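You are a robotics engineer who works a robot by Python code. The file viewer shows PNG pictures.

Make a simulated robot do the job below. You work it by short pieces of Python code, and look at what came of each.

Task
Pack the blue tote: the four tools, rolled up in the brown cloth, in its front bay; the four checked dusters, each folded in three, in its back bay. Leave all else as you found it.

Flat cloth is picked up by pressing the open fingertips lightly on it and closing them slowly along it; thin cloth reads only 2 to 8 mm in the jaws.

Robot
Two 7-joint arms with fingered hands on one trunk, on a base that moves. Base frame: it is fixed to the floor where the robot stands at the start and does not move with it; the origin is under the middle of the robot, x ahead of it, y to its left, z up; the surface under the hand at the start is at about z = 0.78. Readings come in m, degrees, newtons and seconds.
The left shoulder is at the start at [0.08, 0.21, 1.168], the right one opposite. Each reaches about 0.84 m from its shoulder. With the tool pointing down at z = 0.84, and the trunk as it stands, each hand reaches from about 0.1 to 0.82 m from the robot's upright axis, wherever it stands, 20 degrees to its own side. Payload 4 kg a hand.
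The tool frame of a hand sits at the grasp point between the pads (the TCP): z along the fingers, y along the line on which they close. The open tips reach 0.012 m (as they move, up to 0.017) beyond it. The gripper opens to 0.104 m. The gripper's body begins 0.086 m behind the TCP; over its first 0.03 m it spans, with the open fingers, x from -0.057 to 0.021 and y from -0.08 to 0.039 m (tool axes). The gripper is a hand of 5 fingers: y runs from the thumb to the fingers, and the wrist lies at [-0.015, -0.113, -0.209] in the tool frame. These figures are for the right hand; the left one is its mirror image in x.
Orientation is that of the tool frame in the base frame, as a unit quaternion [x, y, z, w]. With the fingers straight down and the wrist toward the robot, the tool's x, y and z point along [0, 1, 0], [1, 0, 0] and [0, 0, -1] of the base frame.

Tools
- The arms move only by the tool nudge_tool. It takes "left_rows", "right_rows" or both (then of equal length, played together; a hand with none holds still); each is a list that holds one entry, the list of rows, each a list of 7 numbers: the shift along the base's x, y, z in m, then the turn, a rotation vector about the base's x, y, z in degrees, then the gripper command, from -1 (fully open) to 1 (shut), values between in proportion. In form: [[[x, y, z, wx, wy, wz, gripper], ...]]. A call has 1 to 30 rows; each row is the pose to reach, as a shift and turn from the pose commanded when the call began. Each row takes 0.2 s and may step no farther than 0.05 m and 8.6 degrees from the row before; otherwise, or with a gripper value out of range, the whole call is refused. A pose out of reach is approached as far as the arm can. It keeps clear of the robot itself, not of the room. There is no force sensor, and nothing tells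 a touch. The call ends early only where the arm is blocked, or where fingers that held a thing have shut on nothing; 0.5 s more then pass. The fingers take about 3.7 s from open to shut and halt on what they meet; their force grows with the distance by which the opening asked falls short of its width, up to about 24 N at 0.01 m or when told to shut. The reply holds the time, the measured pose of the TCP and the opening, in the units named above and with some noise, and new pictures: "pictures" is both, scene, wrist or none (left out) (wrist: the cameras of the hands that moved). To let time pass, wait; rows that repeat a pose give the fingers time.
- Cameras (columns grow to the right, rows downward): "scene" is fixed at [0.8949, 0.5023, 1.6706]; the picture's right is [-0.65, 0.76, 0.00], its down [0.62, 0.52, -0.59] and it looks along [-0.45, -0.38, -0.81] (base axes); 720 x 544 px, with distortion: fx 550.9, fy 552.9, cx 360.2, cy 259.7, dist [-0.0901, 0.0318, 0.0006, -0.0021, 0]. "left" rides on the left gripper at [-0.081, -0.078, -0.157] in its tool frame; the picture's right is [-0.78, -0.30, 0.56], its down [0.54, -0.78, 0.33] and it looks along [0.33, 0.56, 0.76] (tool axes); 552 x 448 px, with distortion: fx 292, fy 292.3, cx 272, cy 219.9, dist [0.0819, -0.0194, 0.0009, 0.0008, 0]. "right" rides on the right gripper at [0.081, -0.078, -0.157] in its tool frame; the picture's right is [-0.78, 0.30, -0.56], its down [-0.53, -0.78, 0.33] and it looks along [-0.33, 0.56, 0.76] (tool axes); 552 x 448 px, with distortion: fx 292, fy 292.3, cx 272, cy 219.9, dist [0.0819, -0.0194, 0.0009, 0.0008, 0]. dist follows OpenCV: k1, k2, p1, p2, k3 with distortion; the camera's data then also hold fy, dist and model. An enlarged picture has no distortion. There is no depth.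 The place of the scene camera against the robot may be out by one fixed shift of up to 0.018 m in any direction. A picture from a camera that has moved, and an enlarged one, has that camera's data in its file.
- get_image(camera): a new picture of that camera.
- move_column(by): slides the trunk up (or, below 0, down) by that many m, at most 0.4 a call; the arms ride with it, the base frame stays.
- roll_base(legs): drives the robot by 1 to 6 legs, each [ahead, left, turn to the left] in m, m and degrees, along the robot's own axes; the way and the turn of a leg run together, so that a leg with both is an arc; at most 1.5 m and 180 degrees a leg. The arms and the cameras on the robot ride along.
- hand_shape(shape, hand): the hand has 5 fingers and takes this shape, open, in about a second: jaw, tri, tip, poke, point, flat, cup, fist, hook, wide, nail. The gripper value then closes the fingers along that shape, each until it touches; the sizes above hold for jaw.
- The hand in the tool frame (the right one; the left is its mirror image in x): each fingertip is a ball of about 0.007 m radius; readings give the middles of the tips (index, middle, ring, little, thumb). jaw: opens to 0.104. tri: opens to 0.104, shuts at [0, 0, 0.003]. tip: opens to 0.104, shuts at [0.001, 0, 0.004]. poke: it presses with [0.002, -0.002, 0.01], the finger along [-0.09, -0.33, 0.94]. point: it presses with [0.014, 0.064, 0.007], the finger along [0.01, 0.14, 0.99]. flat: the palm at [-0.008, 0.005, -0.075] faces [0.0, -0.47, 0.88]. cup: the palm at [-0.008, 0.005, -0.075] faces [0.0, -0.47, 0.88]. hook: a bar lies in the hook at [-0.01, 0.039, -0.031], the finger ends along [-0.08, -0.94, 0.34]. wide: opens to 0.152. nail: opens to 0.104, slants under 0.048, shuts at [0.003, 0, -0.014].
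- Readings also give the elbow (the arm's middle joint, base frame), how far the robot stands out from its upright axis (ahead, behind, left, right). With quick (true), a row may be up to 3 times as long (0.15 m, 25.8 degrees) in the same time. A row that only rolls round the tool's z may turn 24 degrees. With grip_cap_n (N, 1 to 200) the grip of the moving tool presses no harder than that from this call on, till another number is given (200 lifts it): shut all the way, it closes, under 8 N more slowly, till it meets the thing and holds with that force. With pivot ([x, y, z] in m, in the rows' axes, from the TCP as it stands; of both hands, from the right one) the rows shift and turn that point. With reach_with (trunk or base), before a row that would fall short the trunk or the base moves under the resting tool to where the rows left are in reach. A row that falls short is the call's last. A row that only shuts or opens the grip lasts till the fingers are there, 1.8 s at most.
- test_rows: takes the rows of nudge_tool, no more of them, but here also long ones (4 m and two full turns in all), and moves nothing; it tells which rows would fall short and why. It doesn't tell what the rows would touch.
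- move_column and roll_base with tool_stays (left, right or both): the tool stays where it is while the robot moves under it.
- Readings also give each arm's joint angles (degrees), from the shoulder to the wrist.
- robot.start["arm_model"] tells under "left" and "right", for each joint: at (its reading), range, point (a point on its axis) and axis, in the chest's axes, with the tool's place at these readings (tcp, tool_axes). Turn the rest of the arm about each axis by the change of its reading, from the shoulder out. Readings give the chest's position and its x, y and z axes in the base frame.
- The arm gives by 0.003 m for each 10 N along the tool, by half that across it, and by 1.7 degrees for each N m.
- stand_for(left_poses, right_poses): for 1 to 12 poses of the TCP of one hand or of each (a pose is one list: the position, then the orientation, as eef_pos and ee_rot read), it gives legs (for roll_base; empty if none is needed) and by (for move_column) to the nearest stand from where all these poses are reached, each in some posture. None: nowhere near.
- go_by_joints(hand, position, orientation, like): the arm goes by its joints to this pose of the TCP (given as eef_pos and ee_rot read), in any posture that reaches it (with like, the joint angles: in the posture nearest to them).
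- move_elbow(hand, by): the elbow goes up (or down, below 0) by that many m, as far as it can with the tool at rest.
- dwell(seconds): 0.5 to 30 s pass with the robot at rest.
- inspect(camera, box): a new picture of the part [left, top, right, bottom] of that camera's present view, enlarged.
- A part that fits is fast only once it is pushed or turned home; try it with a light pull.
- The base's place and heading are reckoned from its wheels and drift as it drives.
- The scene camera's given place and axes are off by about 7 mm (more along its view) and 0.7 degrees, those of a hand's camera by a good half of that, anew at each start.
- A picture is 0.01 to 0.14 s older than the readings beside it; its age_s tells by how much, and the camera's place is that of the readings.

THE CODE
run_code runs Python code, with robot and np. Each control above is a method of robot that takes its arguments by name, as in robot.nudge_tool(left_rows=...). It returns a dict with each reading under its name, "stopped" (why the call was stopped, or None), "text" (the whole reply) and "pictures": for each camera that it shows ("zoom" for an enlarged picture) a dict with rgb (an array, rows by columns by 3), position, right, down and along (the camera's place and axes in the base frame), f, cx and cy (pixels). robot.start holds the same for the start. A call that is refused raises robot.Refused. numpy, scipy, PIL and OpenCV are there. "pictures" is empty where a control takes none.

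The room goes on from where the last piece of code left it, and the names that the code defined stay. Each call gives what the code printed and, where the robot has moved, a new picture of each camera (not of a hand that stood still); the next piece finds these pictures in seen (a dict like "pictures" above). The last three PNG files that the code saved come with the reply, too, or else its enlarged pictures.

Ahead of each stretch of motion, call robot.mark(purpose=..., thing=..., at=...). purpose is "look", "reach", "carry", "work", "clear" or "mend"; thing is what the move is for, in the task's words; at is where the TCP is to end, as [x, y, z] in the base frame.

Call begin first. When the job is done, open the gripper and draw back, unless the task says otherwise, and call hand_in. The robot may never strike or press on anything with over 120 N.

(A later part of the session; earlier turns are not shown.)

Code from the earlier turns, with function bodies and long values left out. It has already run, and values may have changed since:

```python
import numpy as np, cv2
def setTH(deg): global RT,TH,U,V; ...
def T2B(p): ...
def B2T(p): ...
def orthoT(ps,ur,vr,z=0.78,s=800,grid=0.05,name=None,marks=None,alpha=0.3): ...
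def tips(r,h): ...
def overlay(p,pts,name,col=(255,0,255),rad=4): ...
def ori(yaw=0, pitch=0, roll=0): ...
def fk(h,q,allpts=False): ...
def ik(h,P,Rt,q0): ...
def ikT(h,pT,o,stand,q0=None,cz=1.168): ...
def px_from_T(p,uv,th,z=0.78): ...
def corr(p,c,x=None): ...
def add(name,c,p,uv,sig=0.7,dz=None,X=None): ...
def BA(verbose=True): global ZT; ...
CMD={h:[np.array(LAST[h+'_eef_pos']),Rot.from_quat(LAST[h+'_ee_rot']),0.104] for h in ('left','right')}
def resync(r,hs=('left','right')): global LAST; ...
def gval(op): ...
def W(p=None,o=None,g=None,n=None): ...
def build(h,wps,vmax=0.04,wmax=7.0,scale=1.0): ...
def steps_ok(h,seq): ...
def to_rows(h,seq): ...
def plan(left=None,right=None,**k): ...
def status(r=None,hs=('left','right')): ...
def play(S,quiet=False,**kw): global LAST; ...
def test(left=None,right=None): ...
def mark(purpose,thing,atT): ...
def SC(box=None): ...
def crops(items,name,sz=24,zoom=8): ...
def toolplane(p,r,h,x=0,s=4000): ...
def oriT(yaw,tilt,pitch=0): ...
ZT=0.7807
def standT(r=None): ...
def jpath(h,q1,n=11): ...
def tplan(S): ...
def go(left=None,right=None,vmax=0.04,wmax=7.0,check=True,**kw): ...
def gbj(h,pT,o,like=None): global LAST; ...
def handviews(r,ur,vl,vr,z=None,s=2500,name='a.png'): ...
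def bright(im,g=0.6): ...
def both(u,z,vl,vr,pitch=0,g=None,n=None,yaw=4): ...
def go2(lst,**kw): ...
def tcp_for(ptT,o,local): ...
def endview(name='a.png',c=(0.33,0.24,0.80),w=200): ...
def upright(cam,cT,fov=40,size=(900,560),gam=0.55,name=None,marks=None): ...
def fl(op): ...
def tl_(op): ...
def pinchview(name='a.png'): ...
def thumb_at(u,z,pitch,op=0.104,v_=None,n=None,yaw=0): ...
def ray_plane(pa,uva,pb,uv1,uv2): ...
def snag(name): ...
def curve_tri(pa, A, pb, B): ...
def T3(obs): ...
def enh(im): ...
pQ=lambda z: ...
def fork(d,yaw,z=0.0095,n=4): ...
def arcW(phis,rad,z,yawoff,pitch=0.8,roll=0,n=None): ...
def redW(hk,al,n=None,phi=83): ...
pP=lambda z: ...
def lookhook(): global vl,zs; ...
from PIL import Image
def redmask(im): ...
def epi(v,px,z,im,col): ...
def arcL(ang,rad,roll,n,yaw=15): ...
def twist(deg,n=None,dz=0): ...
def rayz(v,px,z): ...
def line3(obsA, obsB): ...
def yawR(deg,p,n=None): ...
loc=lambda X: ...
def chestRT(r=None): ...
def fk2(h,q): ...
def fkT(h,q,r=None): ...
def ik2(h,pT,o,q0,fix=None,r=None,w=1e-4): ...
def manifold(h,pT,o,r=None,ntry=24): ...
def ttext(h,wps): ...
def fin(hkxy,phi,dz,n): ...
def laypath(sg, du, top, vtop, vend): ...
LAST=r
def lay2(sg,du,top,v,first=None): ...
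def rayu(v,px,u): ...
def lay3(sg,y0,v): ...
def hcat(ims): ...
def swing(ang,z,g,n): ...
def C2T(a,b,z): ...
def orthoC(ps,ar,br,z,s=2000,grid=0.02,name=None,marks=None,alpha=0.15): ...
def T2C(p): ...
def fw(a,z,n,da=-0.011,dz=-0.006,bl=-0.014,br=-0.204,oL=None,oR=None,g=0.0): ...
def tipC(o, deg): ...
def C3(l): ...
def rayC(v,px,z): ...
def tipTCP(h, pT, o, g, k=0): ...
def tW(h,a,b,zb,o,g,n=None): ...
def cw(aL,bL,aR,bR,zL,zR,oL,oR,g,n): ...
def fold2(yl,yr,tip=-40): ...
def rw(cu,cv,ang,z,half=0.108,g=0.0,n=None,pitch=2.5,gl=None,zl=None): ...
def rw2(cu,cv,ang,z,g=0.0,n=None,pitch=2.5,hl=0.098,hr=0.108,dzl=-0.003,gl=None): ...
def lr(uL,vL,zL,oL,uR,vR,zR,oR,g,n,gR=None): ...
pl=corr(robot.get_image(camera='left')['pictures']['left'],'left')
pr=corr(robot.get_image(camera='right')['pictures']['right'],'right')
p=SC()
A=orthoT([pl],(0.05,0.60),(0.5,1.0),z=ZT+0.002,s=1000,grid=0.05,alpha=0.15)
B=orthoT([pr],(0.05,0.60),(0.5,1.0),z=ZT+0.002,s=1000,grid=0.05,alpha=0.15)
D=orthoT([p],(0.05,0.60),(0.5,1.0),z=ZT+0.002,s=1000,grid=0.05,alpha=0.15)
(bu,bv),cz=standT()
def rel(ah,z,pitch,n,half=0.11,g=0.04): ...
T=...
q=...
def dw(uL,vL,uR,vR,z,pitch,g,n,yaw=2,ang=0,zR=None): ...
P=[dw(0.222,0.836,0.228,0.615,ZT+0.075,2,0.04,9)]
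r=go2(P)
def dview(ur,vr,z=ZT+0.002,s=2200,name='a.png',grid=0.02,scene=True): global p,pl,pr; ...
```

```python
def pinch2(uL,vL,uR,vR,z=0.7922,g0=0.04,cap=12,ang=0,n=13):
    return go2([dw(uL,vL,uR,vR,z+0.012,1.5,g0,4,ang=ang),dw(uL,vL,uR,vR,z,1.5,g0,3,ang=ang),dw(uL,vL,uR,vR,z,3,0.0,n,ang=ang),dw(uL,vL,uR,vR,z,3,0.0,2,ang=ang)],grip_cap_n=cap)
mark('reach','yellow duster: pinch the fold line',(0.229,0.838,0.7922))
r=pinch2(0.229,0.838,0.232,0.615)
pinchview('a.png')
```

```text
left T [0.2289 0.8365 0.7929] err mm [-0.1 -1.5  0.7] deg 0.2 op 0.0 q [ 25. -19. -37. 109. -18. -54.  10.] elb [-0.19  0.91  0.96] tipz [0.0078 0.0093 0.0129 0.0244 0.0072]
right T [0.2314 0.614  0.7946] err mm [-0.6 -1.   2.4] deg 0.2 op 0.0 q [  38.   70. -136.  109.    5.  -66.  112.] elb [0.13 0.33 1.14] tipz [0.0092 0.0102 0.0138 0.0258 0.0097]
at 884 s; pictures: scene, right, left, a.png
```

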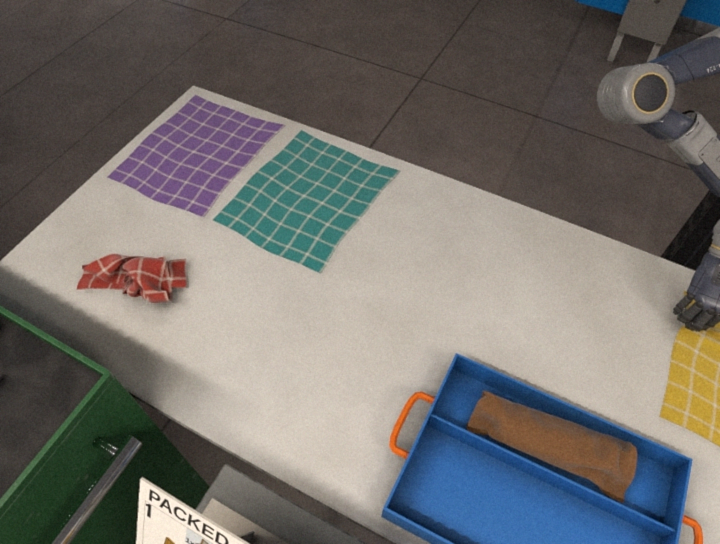

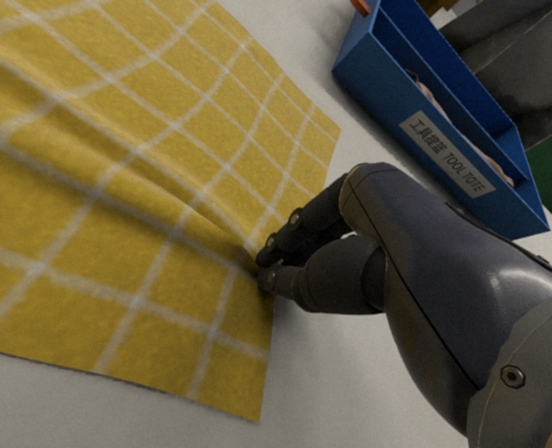

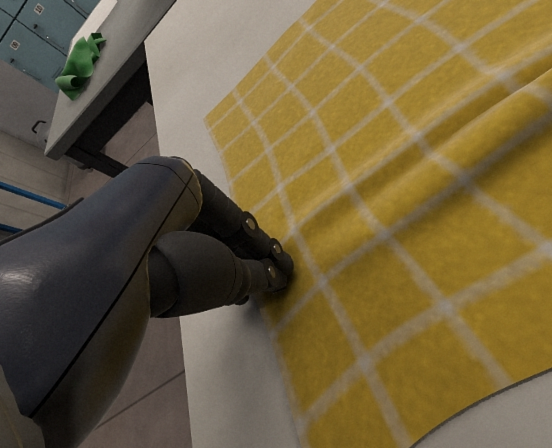

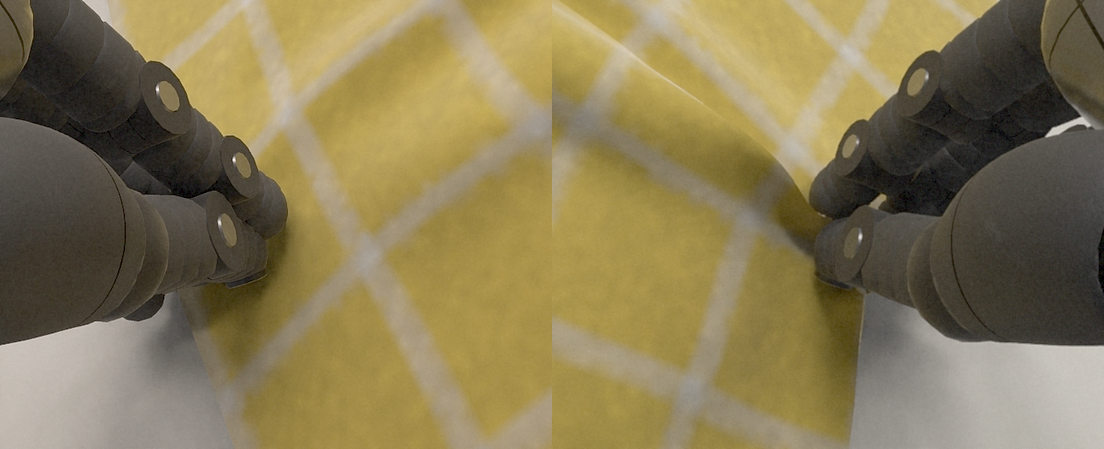

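```python
dview((0.10,0.48),(0.56,0.90),scene=False)
for h in ('left','right'): print(h,np.round(B2T(tips(r,h))-[0,0,ZT],4), r[h+'_shape'], np.round(r[h+'_fingertips'],4).tolist())
```

```text
left [[0.2319 0.8286 0.0078]
 [0.2306 0.8485 0.0093]
 [0.2294 0.8643 0.0129]
 [0.2313 0.879  0.0244]
 [0.2269 0.8383 0.0072]] jaw [[-0.0078, 0.003, 0.0046], [0.012, 0.001, 0.003], [0.0278, -0.0006, -0.0007], [0.0425, 0.0014, -0.0121], [0.0017, -0.0024, 0.0049]]
right [[0.2375 0.6214 0.0092]
 [0.2357 0.6034 0.0102]
 [0.2325 0.5859 0.0138]
 [0.235  0.5719 0.0258]
 [0.2265 0.6139 0.0097]] jaw [[0.0072, 0.0061, 0.005], [-0.0107, 0.0036, 0.0039], [-0.0281, 0.0, 0.0001], [-0.0422, 0.0025, -0.0119], [0.0001, -0.0052, 0.0039]]
at 884 s; pictures: a.png
```

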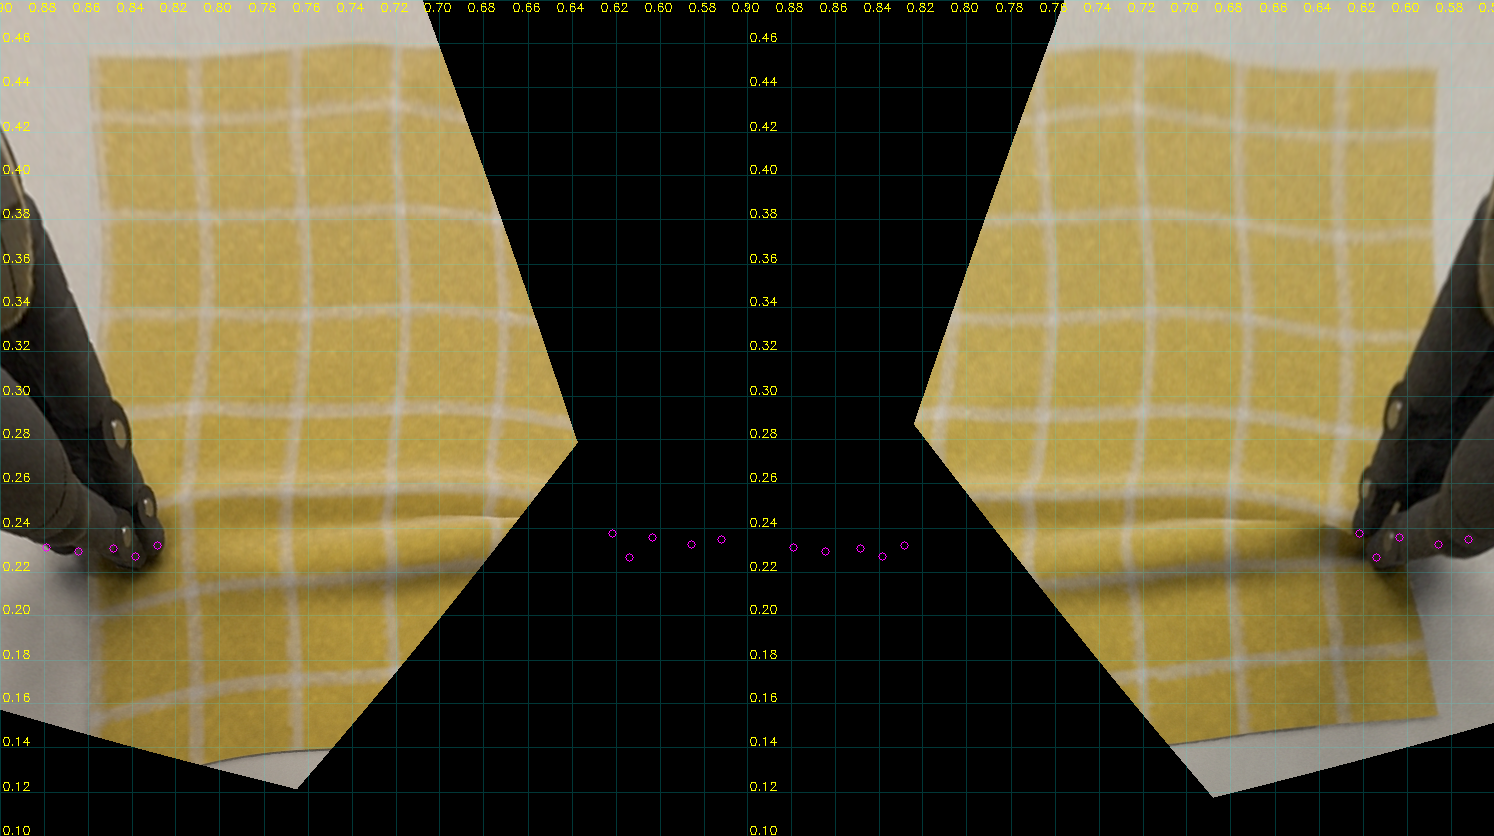

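```python
mark('mend','yellow duster: pinch again',(0.229,0.836,0.80))
a_,b_=dw(0.231,0.836,0.232,0.615,0.802,2,0.0,2,zR=0.806)
a2,b2=dw(0.232,0.836,0.232,0.615,0.802,1,0.044,5,zR=0.812); b2['g']=0.0; b2['o']=b_['o']
r=go2([(a_,b_),(a2,b2)])
pinchview('b.png')
dview((0.10,0.48),(0.56,0.90),scene=False)
print(np.round(r['right_fingertips'],4).tolist())
```

```text
left T [0.2317 0.8345 0.802 ] err mm [-0.3 -1.5  0. ] deg 0.4 op 0.0407 q [ 26. -16. -40. 110. -18. -60.  11.] elb [-0.18  0.91  0.95] tipz [0.0181 0.0175 0.022  0.0332 0.0173]
right T [0.2316 0.6137 0.8122] err mm [-0.4 -1.3  0.2] deg 0.3 op 0.0 q [  38.   73. -135.  112.    9.  -66.  110.] elb [0.13 0.33 1.16] tipz [0.0261 0.0277 0.0313 0.0434 0.0274]
[[0.0078, 0.0059, 0.0056], [-0.0107, 0.0036, 0.0039], [-0.0281, 0.0, 0.0001], [-0.0422, 0.0025, -0.0119], [0.0001, -0.0052, 0.0039]]
at 886 s; pictures: scene, right, left, b.png, a.png
```

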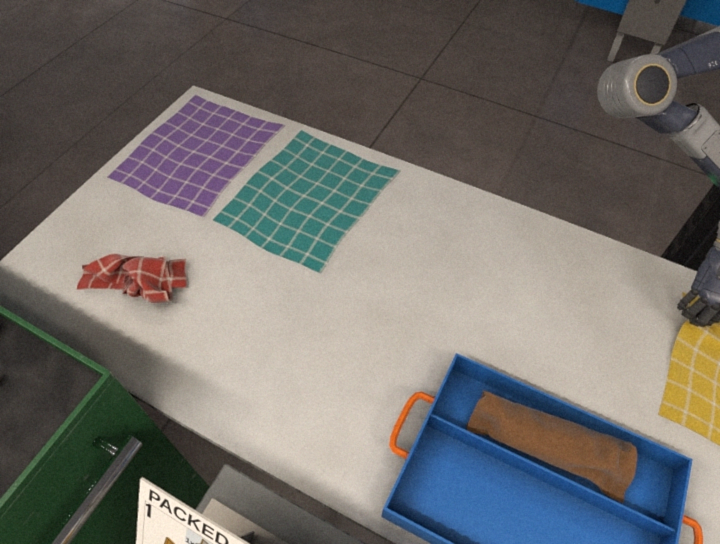

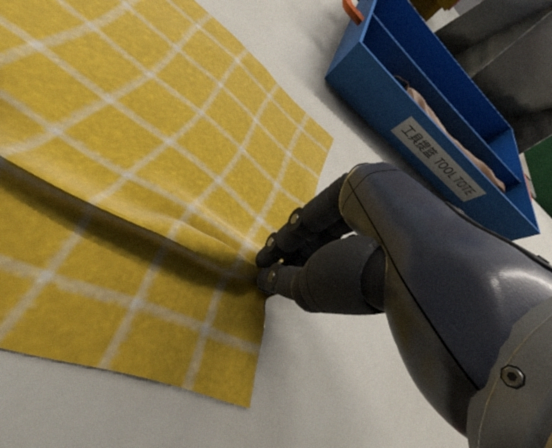

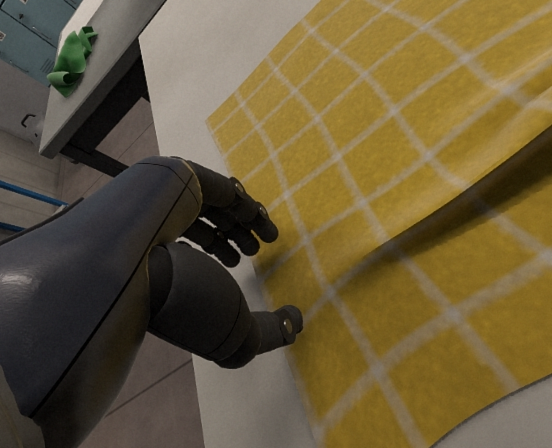

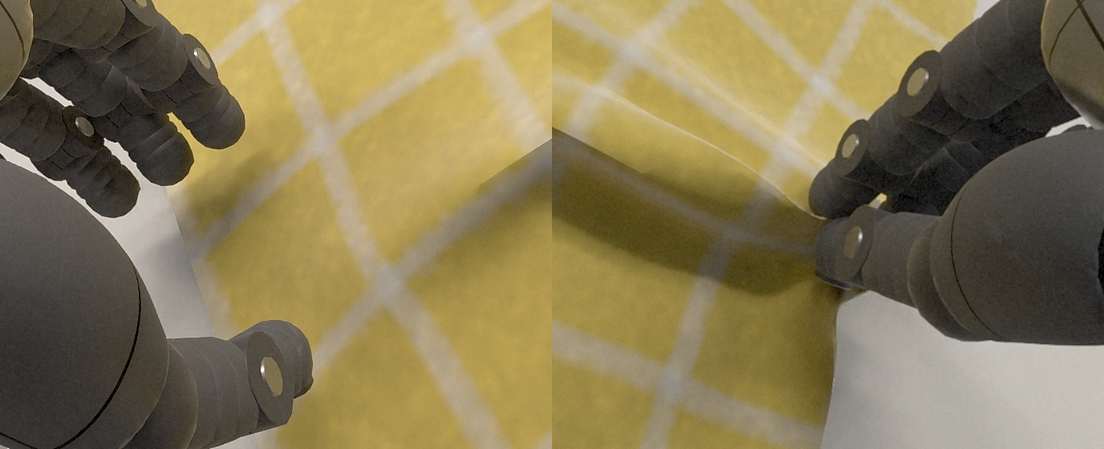

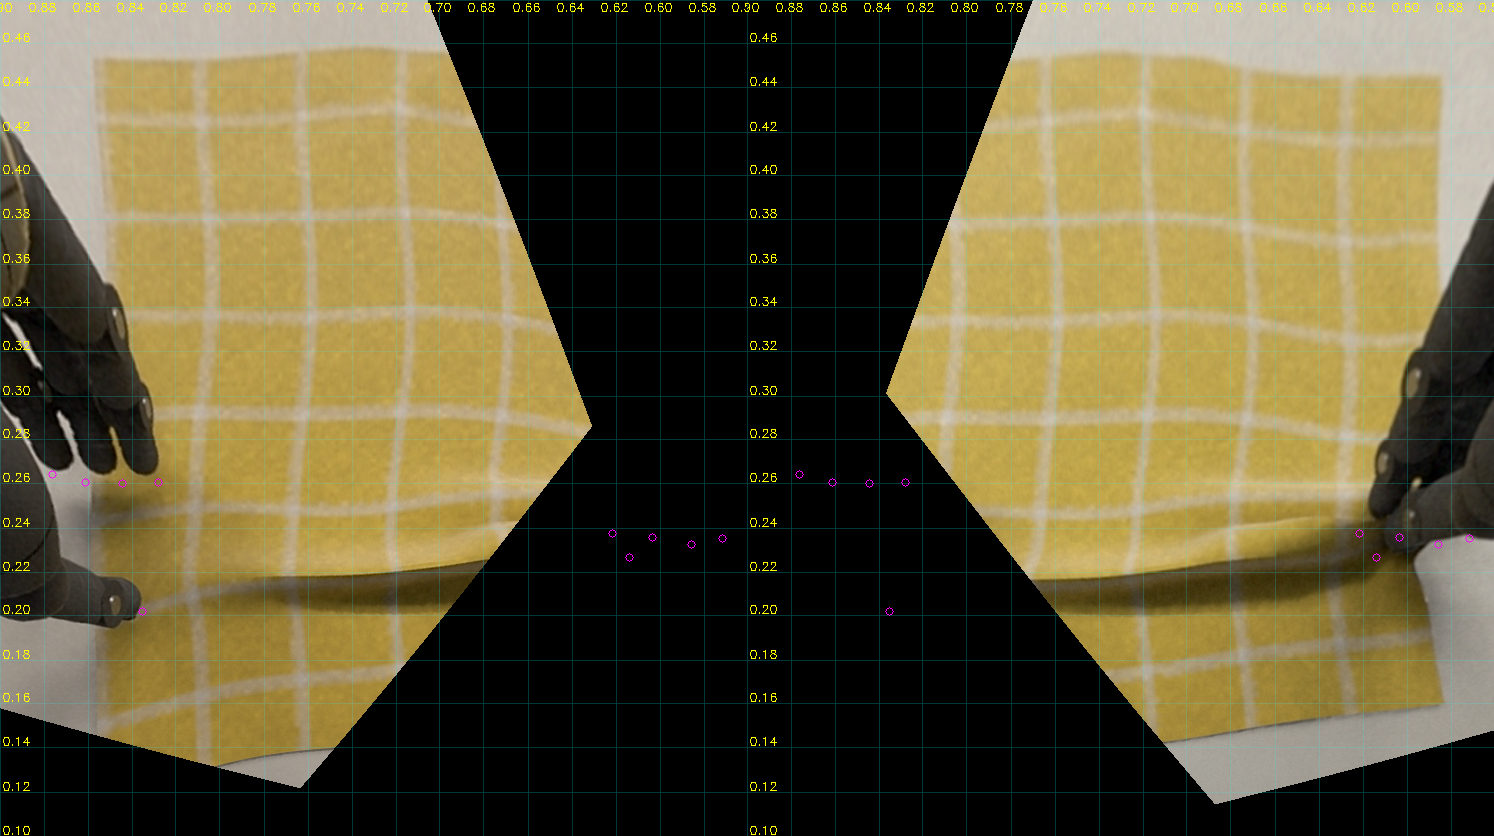

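```python
def pinch1(h,u,v,yaw,z=0.7908,g0=0.044,n=13,p0=0.5,p1=1.5):
    return [W((u,v,z+0.006),ori(yaw,p0),g0,2),W((u,v,z),ori(yaw,p0),g0,3),W((u,v,z),ori(yaw,p1),0.0,n),W((u,v,z),ori(yaw,p1),0.0,2)]
r=go(left=pinch1('left',0.229,0.835,-2),grip_cap_n=12)
pinchview('b.png')
print(np.round(r['left_fingertips'],4).tolist())
```

```text
left T [0.229  0.8338 0.7919] err mm [ 0.  -1.2  1.1] deg 0.3 op 0.0048 q [ 26. -17. -39. 108. -18. -57.  11.] elb [-0.18  0.91  0.95] tipz [0.009  0.0094 0.0116 0.025  0.0113]
[[-0.0066, 0.0082, 0.0024], [0.0115, 0.0063, 0.002], [0.027, 0.0052, -0.0002], [0.0432, 0.0073, -0.0135], [0.0001, 0.0006, -0.0001]]
at 891 s; pictures: scene, left, b.png
```

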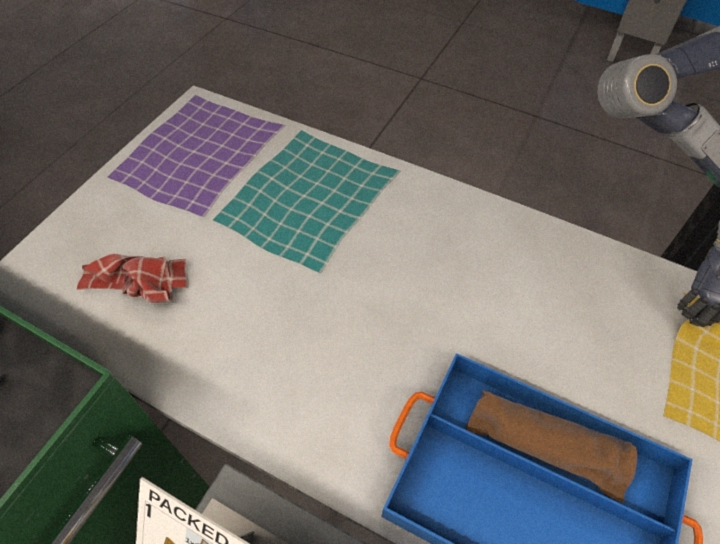

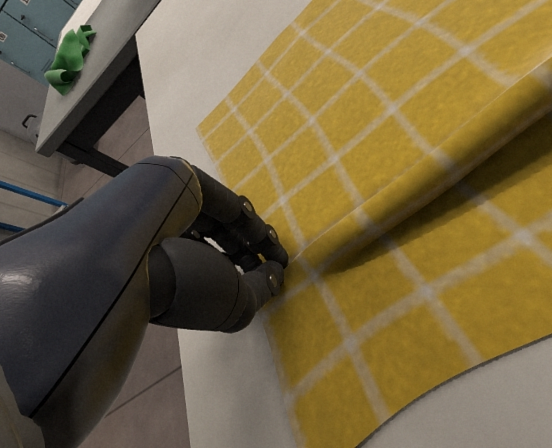

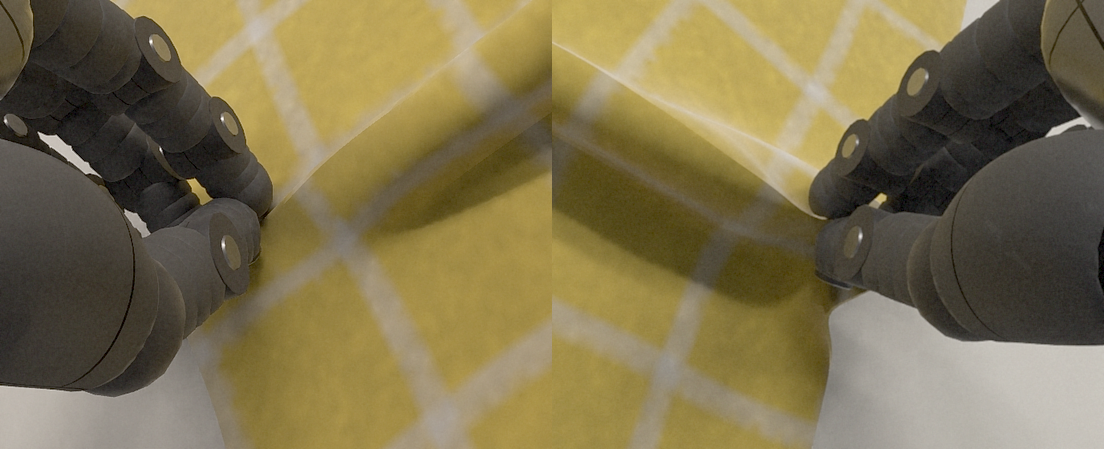

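```python
mark('carry','yellow duster',(0.25,0.836,ZT+0.06))
r=go2([dw(0.231,0.835,0.233,0.615,ZT+0.028,2,0.0,3,zR=ZT+0.034),dw(0.25,0.836,0.25,0.614,ZT+0.06,3,0.0,4)])
pinchview('b.png')
dview((0.10,0.48),(0.56,0.90),scene=False)
```

```text
STOP stopped in row 6 (left hand): the held thing left the tool; the commanded pose is now the measured one
time_s: 892.5
left_eef_pos: [0.0487, 0.8672, 0.8311]
left_ee_rot: [0.637, 0.77, 0.019, 0.012]
left_opening: 0.0
left_shape: jaw
left_fingertips: [[-0.0064, 0.0071, 0.0038], [0.01, 0.0045, 0.0041], [0.0266, 0.004, 0.0017], [0.0436, 0.0052, -0.0113], [-0.0003, -0.0033, 0.0041]]
left_joint angles: [26.1, -12.4, -42.4, 113.0, -17.1, -64.9, 12.6]
left_elbow: [-0.363, 0.859, 0.946]
right_eef_pos: [0.0994, 0.6519, 0.8314]
right_ee_rot: [0.607, 0.794, 0.018, 0.014]
right_opening: 0.0
right_shape: jaw
right_fingertips: [[0.0078, 0.0059, 0.0056], [-0.0107, 0.0036, 0.0039], [-0.0281, 0.0, 0.0001], [-0.04
left T [0.2425 0.834  0.8311] err mm [-7.5 -2.  -9.6] deg 0.6 op 0.0 q [ 26. -12. -42. 113. -17. -65.  13.] elb [-0.16  0.92  0.95] tipz [0.0469 0.0466 0.049  0.0622 0.0462]
right T [0.2435 0.6128 0.8314] err mm [-6.5 -1.2 -9.3] deg 0.4 op 0.0 q [  38.   76. -132.  114.   12.  -66.  108.] elb [0.14 0.33 1.17] tipz [0.0454 0.047  0.0506 0.0627 0.0466]
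Traceback (most recent call last):
  File "code322", line 2, in <module>
    r=go2([dw(0.231,0.835,0.233,0.615,ZT+0.028,2,0.0,3,zR=ZT+0.034),dw(0.25,0.836,0.25,0.614,ZT+0.06,3,0.0,4)])
  File "code40", line 5, in go2
    return go(left=[a for a,b in lst],right=[b for a,b in lst],**kw)
  File "code35", line 19, in go
    return play(S,**kw)
RuntimeError: stopped
at 893 s; pictures: scene, right, left
```

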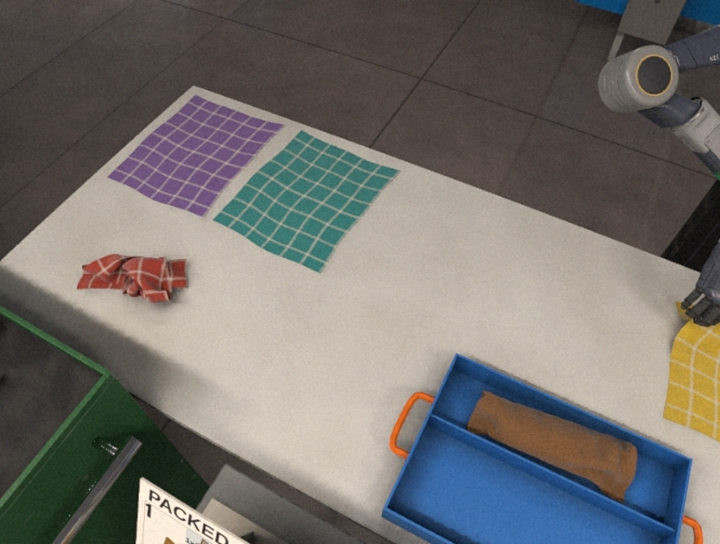

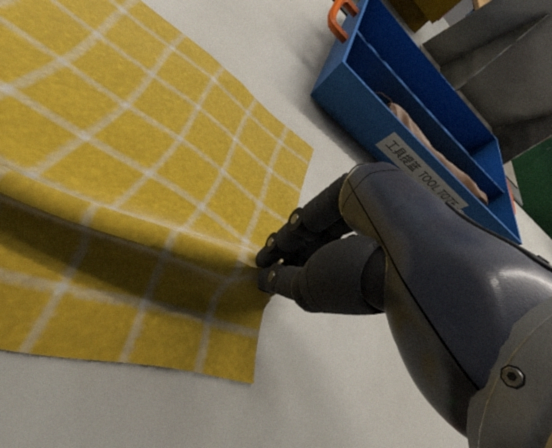

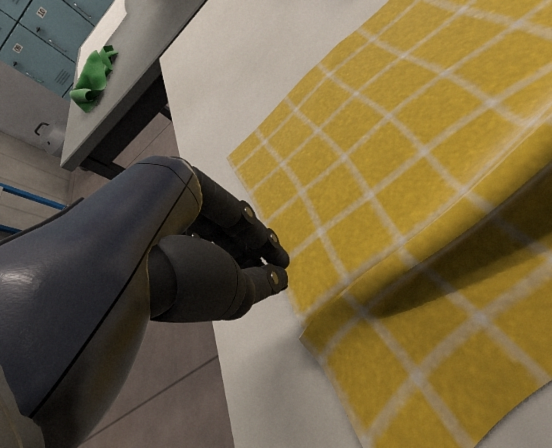

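```python
r=LAST; resync(r); print({h:(np.round(B2T(CMD[h][0]),4),CMD[h][2]) for h in CMD})
dview((0.10,0.48),(0.56,0.90),scene=False)
vl=upright('left',(0.225,0.80,ZT+0.01),fov=60,size=(1100,700),name='b.png')
```

```text
{'left': (array([0.2425, 0.834 , 0.8311]), np.float64(0.0)), 'right': (array([0.2435, 0.6128, 0.8314]), np.float64(0.0))}
at 893 s; pictures: a.png, b.png
```

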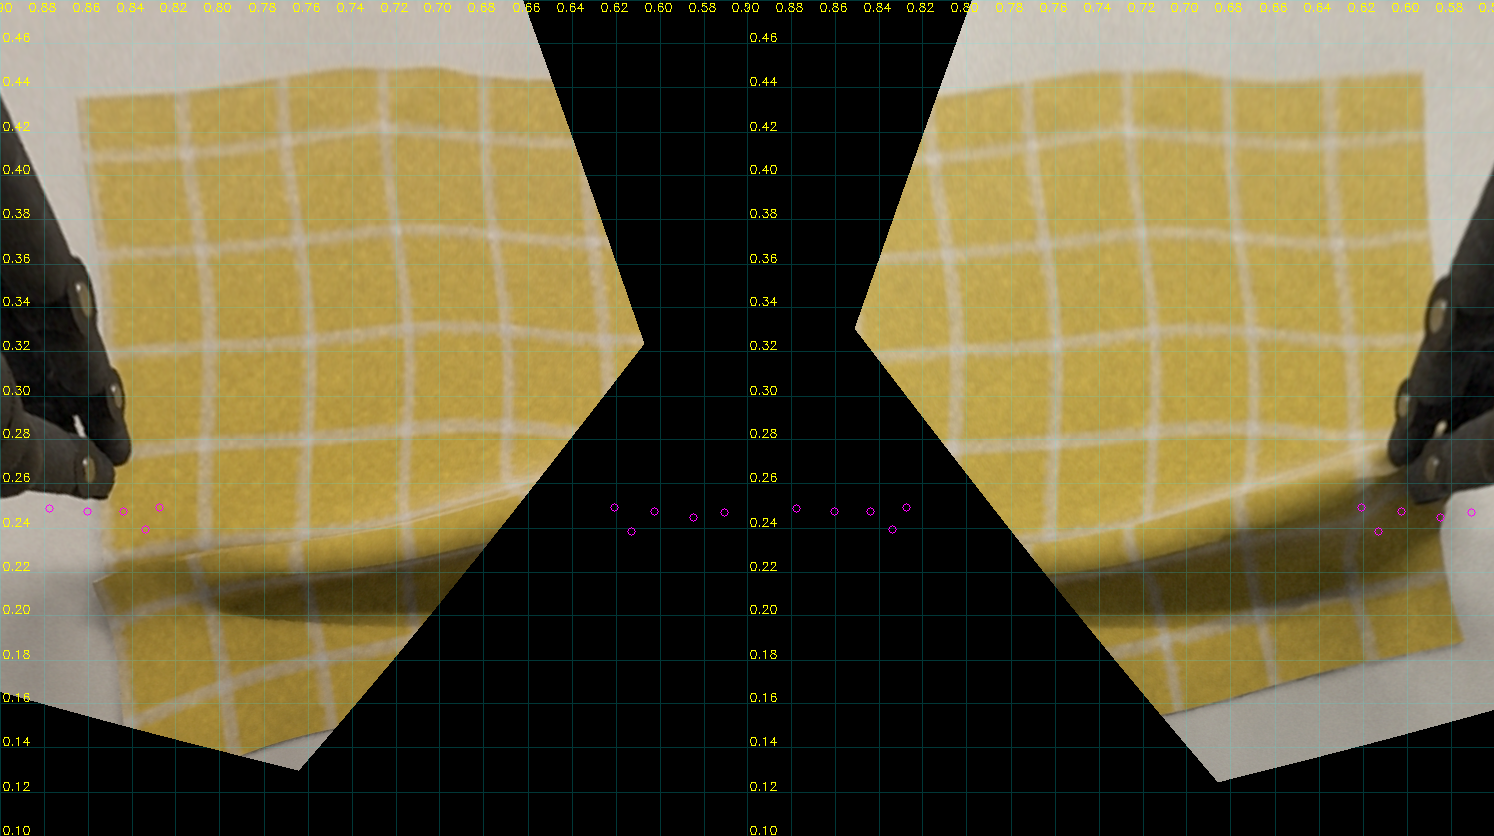

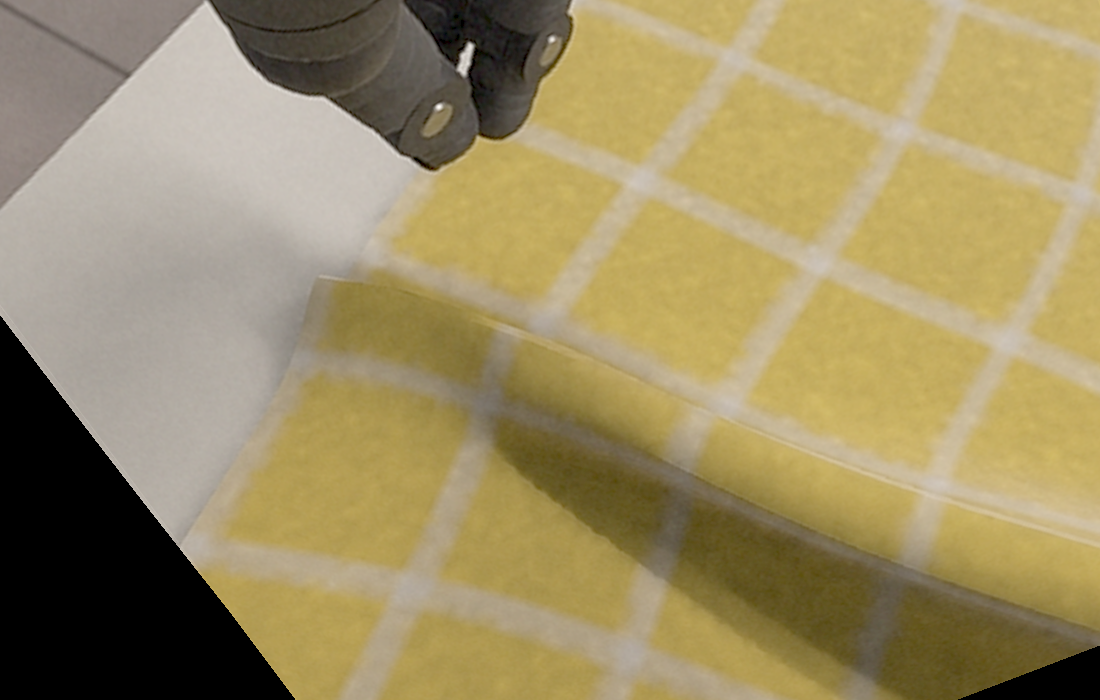

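```python
CMD['left']=list(CMD['left']); CMD['right']=list(CMD['right'])
L_=[W((0.222,0.828,ZT+0.04),ori(-2,1),0.05,6)]+pinch1('left',0.214,0.827,-2,z=0.7912,g0=0.05,n=14,p0=0.5,p1=1.0)
L_[1]['n']=4
r=go(left=L_,grip_cap_n=12)
pinchview('b.png')
print(np.round(r['left_fingertips'],4).tolist())
```

```text
left T [0.2141 0.8274 0.792 ] err mm [0.1 0.4 0.8] deg 0.2 op 0.0078 q [ 24. -20. -39. 110. -20. -57.  12.] elb [-0.2   0.91  0.96] tipz [0.0077 0.0085 0.0107 0.0234 0.0108]
[[-0.006, 0.0102, 0.0037], [0.0103, 0.008, 0.003], [0.0267, 0.0069, 0.0008], [0.0426, 0.0085, -0.0118], [-0.0015, -0.0036, 0.0004]]
at 900 s; pictures: scene, left, b.png
```

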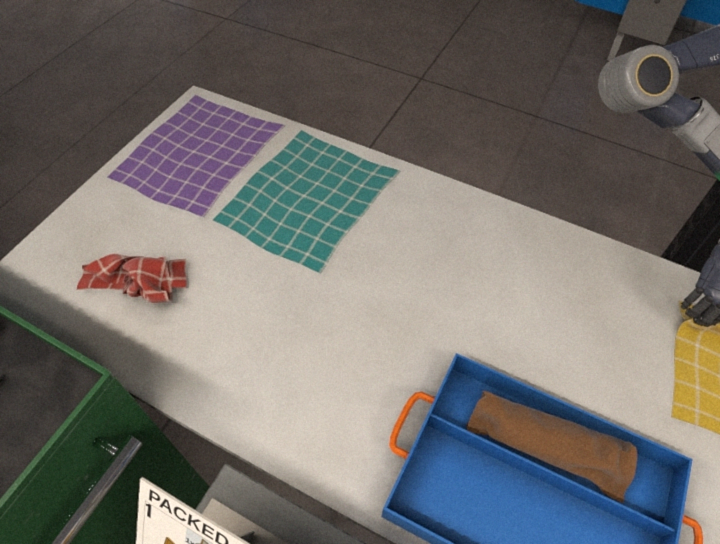

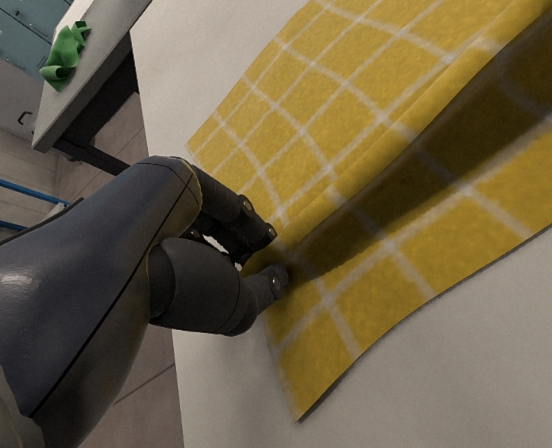

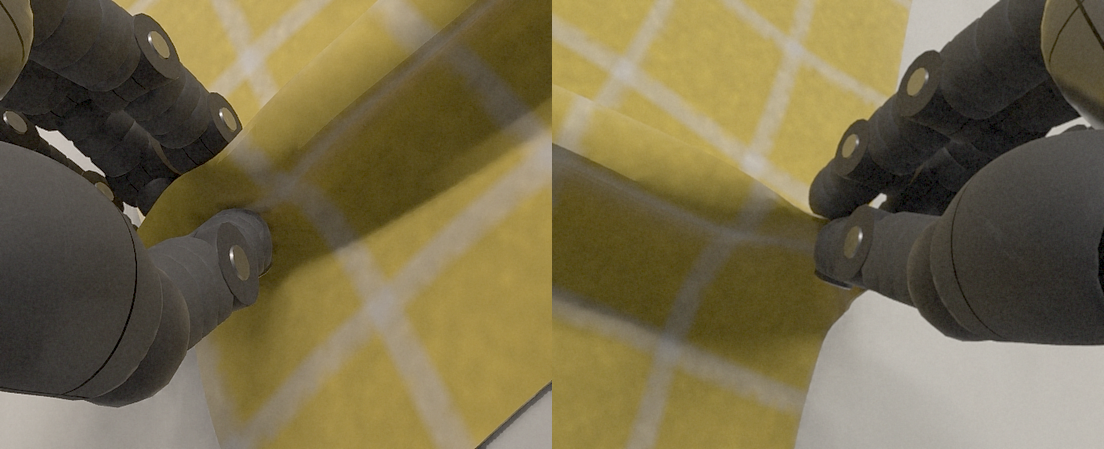

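```python
mark('carry','yellow duster',(0.42,0.83,ZT+0.25))
P=[dw(0.222,0.828,0.243,0.613,ZT+0.032,2,0.0,3,zR=ZT+0.052),dw(0.262,0.829,0.268,0.612,ZT+0.078,3,0.0,4,zR=ZT+0.086),
   dw(0.34,0.829,0.34,0.611,ZT+0.16,6,0.0,6,zR=ZT+0.166),dw(0.41,0.829,0.41,0.611,ZT+0.232,9,0.0,6,zR=ZT+0.238),dw(0.42,0.829,0.42,0.611,ZT+0.26,10,0.0,4,zR=ZT+0.266)]
r=go2(P)
pinchview('b.png')
vl=upright('left',(0.42,0.75,ZT+0.14),fov=80,size=(900,700),name='a.png')
vr=upright('right',(0.42,0.69,ZT+0.14),fov=80,size=(900,700),name='c.png')
```

```text
left T [0.4201 0.8287 1.0403] err mm [ 0.1 -0.3 -0.4] deg 0.1 op 0.0063 q [ 12.  46. -36.  98.   8. -91.  27.] elb [0.11 1.   1.01] tipz [0.2574 0.258  0.2599 0.2728 0.2596]
right T [0.4199 0.6109 1.0465] err mm [-0.1 -0.1 -0.2] deg 0.1 op 0.0 q [  36.  105. -103.   98.   55.  -56.   78.] elb [0.14 0.33 1.32] tipz [0.2613 0.2626 0.2657 0.278  0.2611]
at 906 s; pictures: scene, right, left, b.png, a.png, c.png
```

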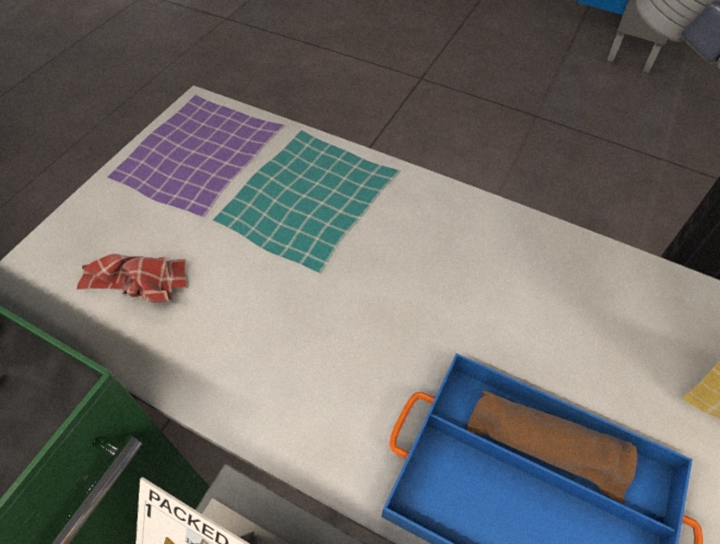

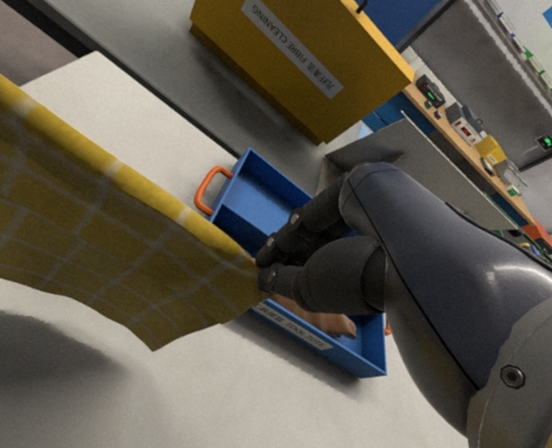

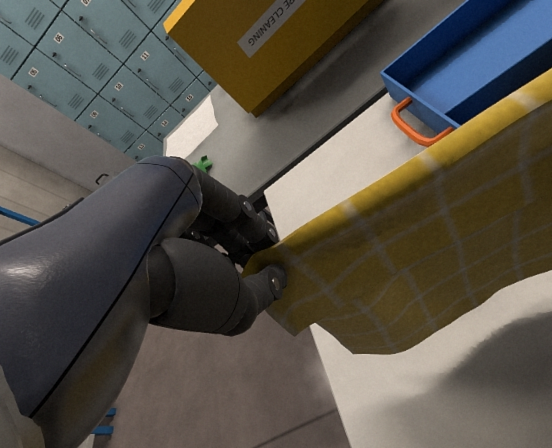

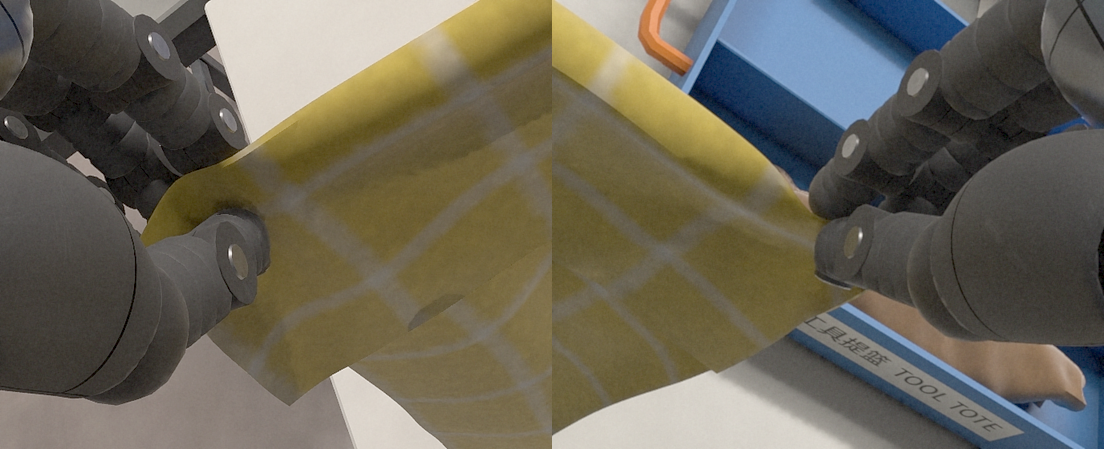

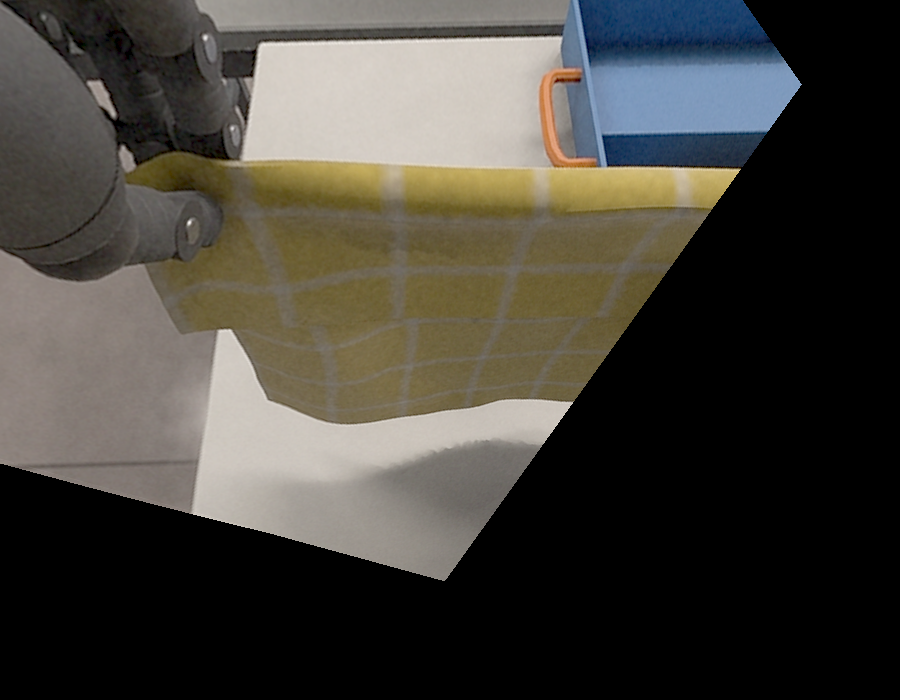

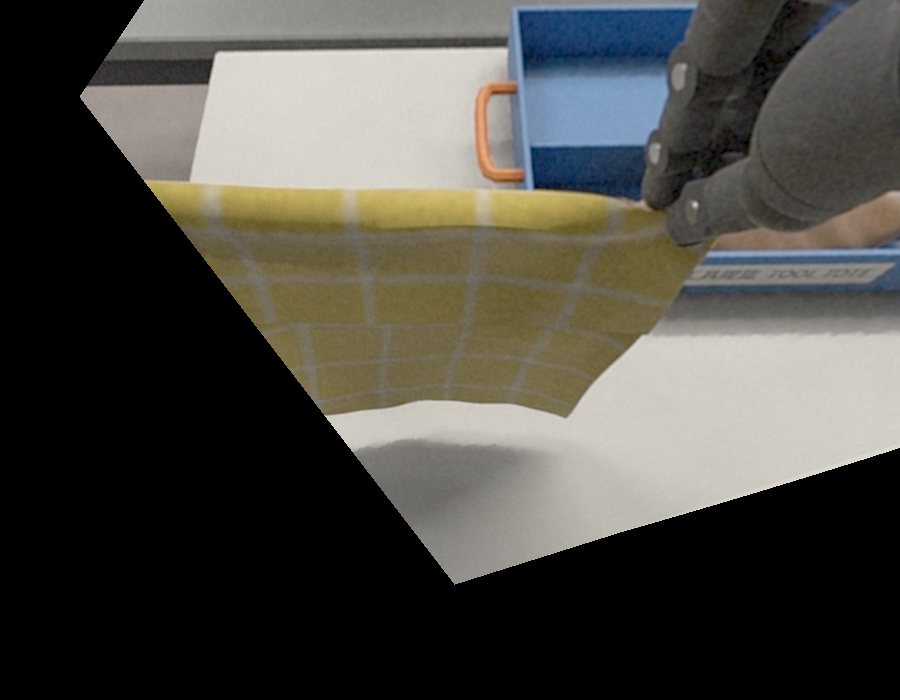

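```python
P=[dw(0.42,0.829,0.42,0.611,ZT+0.309,12,0.0,5,zR=ZT+0.315)]
mark('carry','yellow duster: to the back bay',(0.61,0.537,ZT+0.309))
r=go2(P)
r=robot.roll_base(legs=[[0.0,-0.15,0],[0.19,-0.142,0.3]]); resync(r); status(r,('left','right')); print(r['stopped'],standT(r),r['robot x, y, heading'])
CMD['left']=list(CMD['left']); CMD['right']=list(CMD['right'])
vl=upright('left',(0.66,0.46,ZT+0.14),fov=80,size=(900,700),name='a.png')
vr=upright('right',(0.66,0.40,ZT+0.14),fov=80,size=(900,700),name='c.png')
```

```text
left T [0.4199 0.829  1.0899] err mm [-0.1 -0.   0.2] deg 0.2 op 0.0063 q [ 12.  53. -35.  99.  11. -96.  28.] elb [0.14 1.   1.04] tipz [0.3074 0.3079 0.3097 0.3226 0.3091]
right T [0.4191 0.6112 1.0955] err mm [-0.9  0.2 -0.2] deg 0.1 op 0.0 q [ 38. 104. -92. 100.  57. -63.  71.] elb [0.13 0.32 1.31] tipz [0.3105 0.3117 0.3148 0.327  0.3099]
left T [0.6104 0.5359 1.0885] err mm [0. 0. 0.] deg 0.0 op 0.0063 q [ 12.  53. -35.  99.  11. -96.  28.] elb [0.33 0.71 1.04] tipz [0.3059 0.3065 0.3083 0.3212 0.3077]
right T [0.6096 0.3181 1.0947] err mm [0. 0. 0.] deg 0.0 op 0.0 q [ 38.  98. -88.  99.  54. -68.  68.] elb [0.32 0.03 1.28] tipz [0.3097 0.3109 0.3139 0.3262 0.3091]
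None ((np.float64(0.0288231924907064), np.float64(0.43824847241564197)), np.float64(1.2358)) [-0.0757, 0.4366, 12.6]
at 914 s; pictures: scene, right, left, a.png, c.png
```

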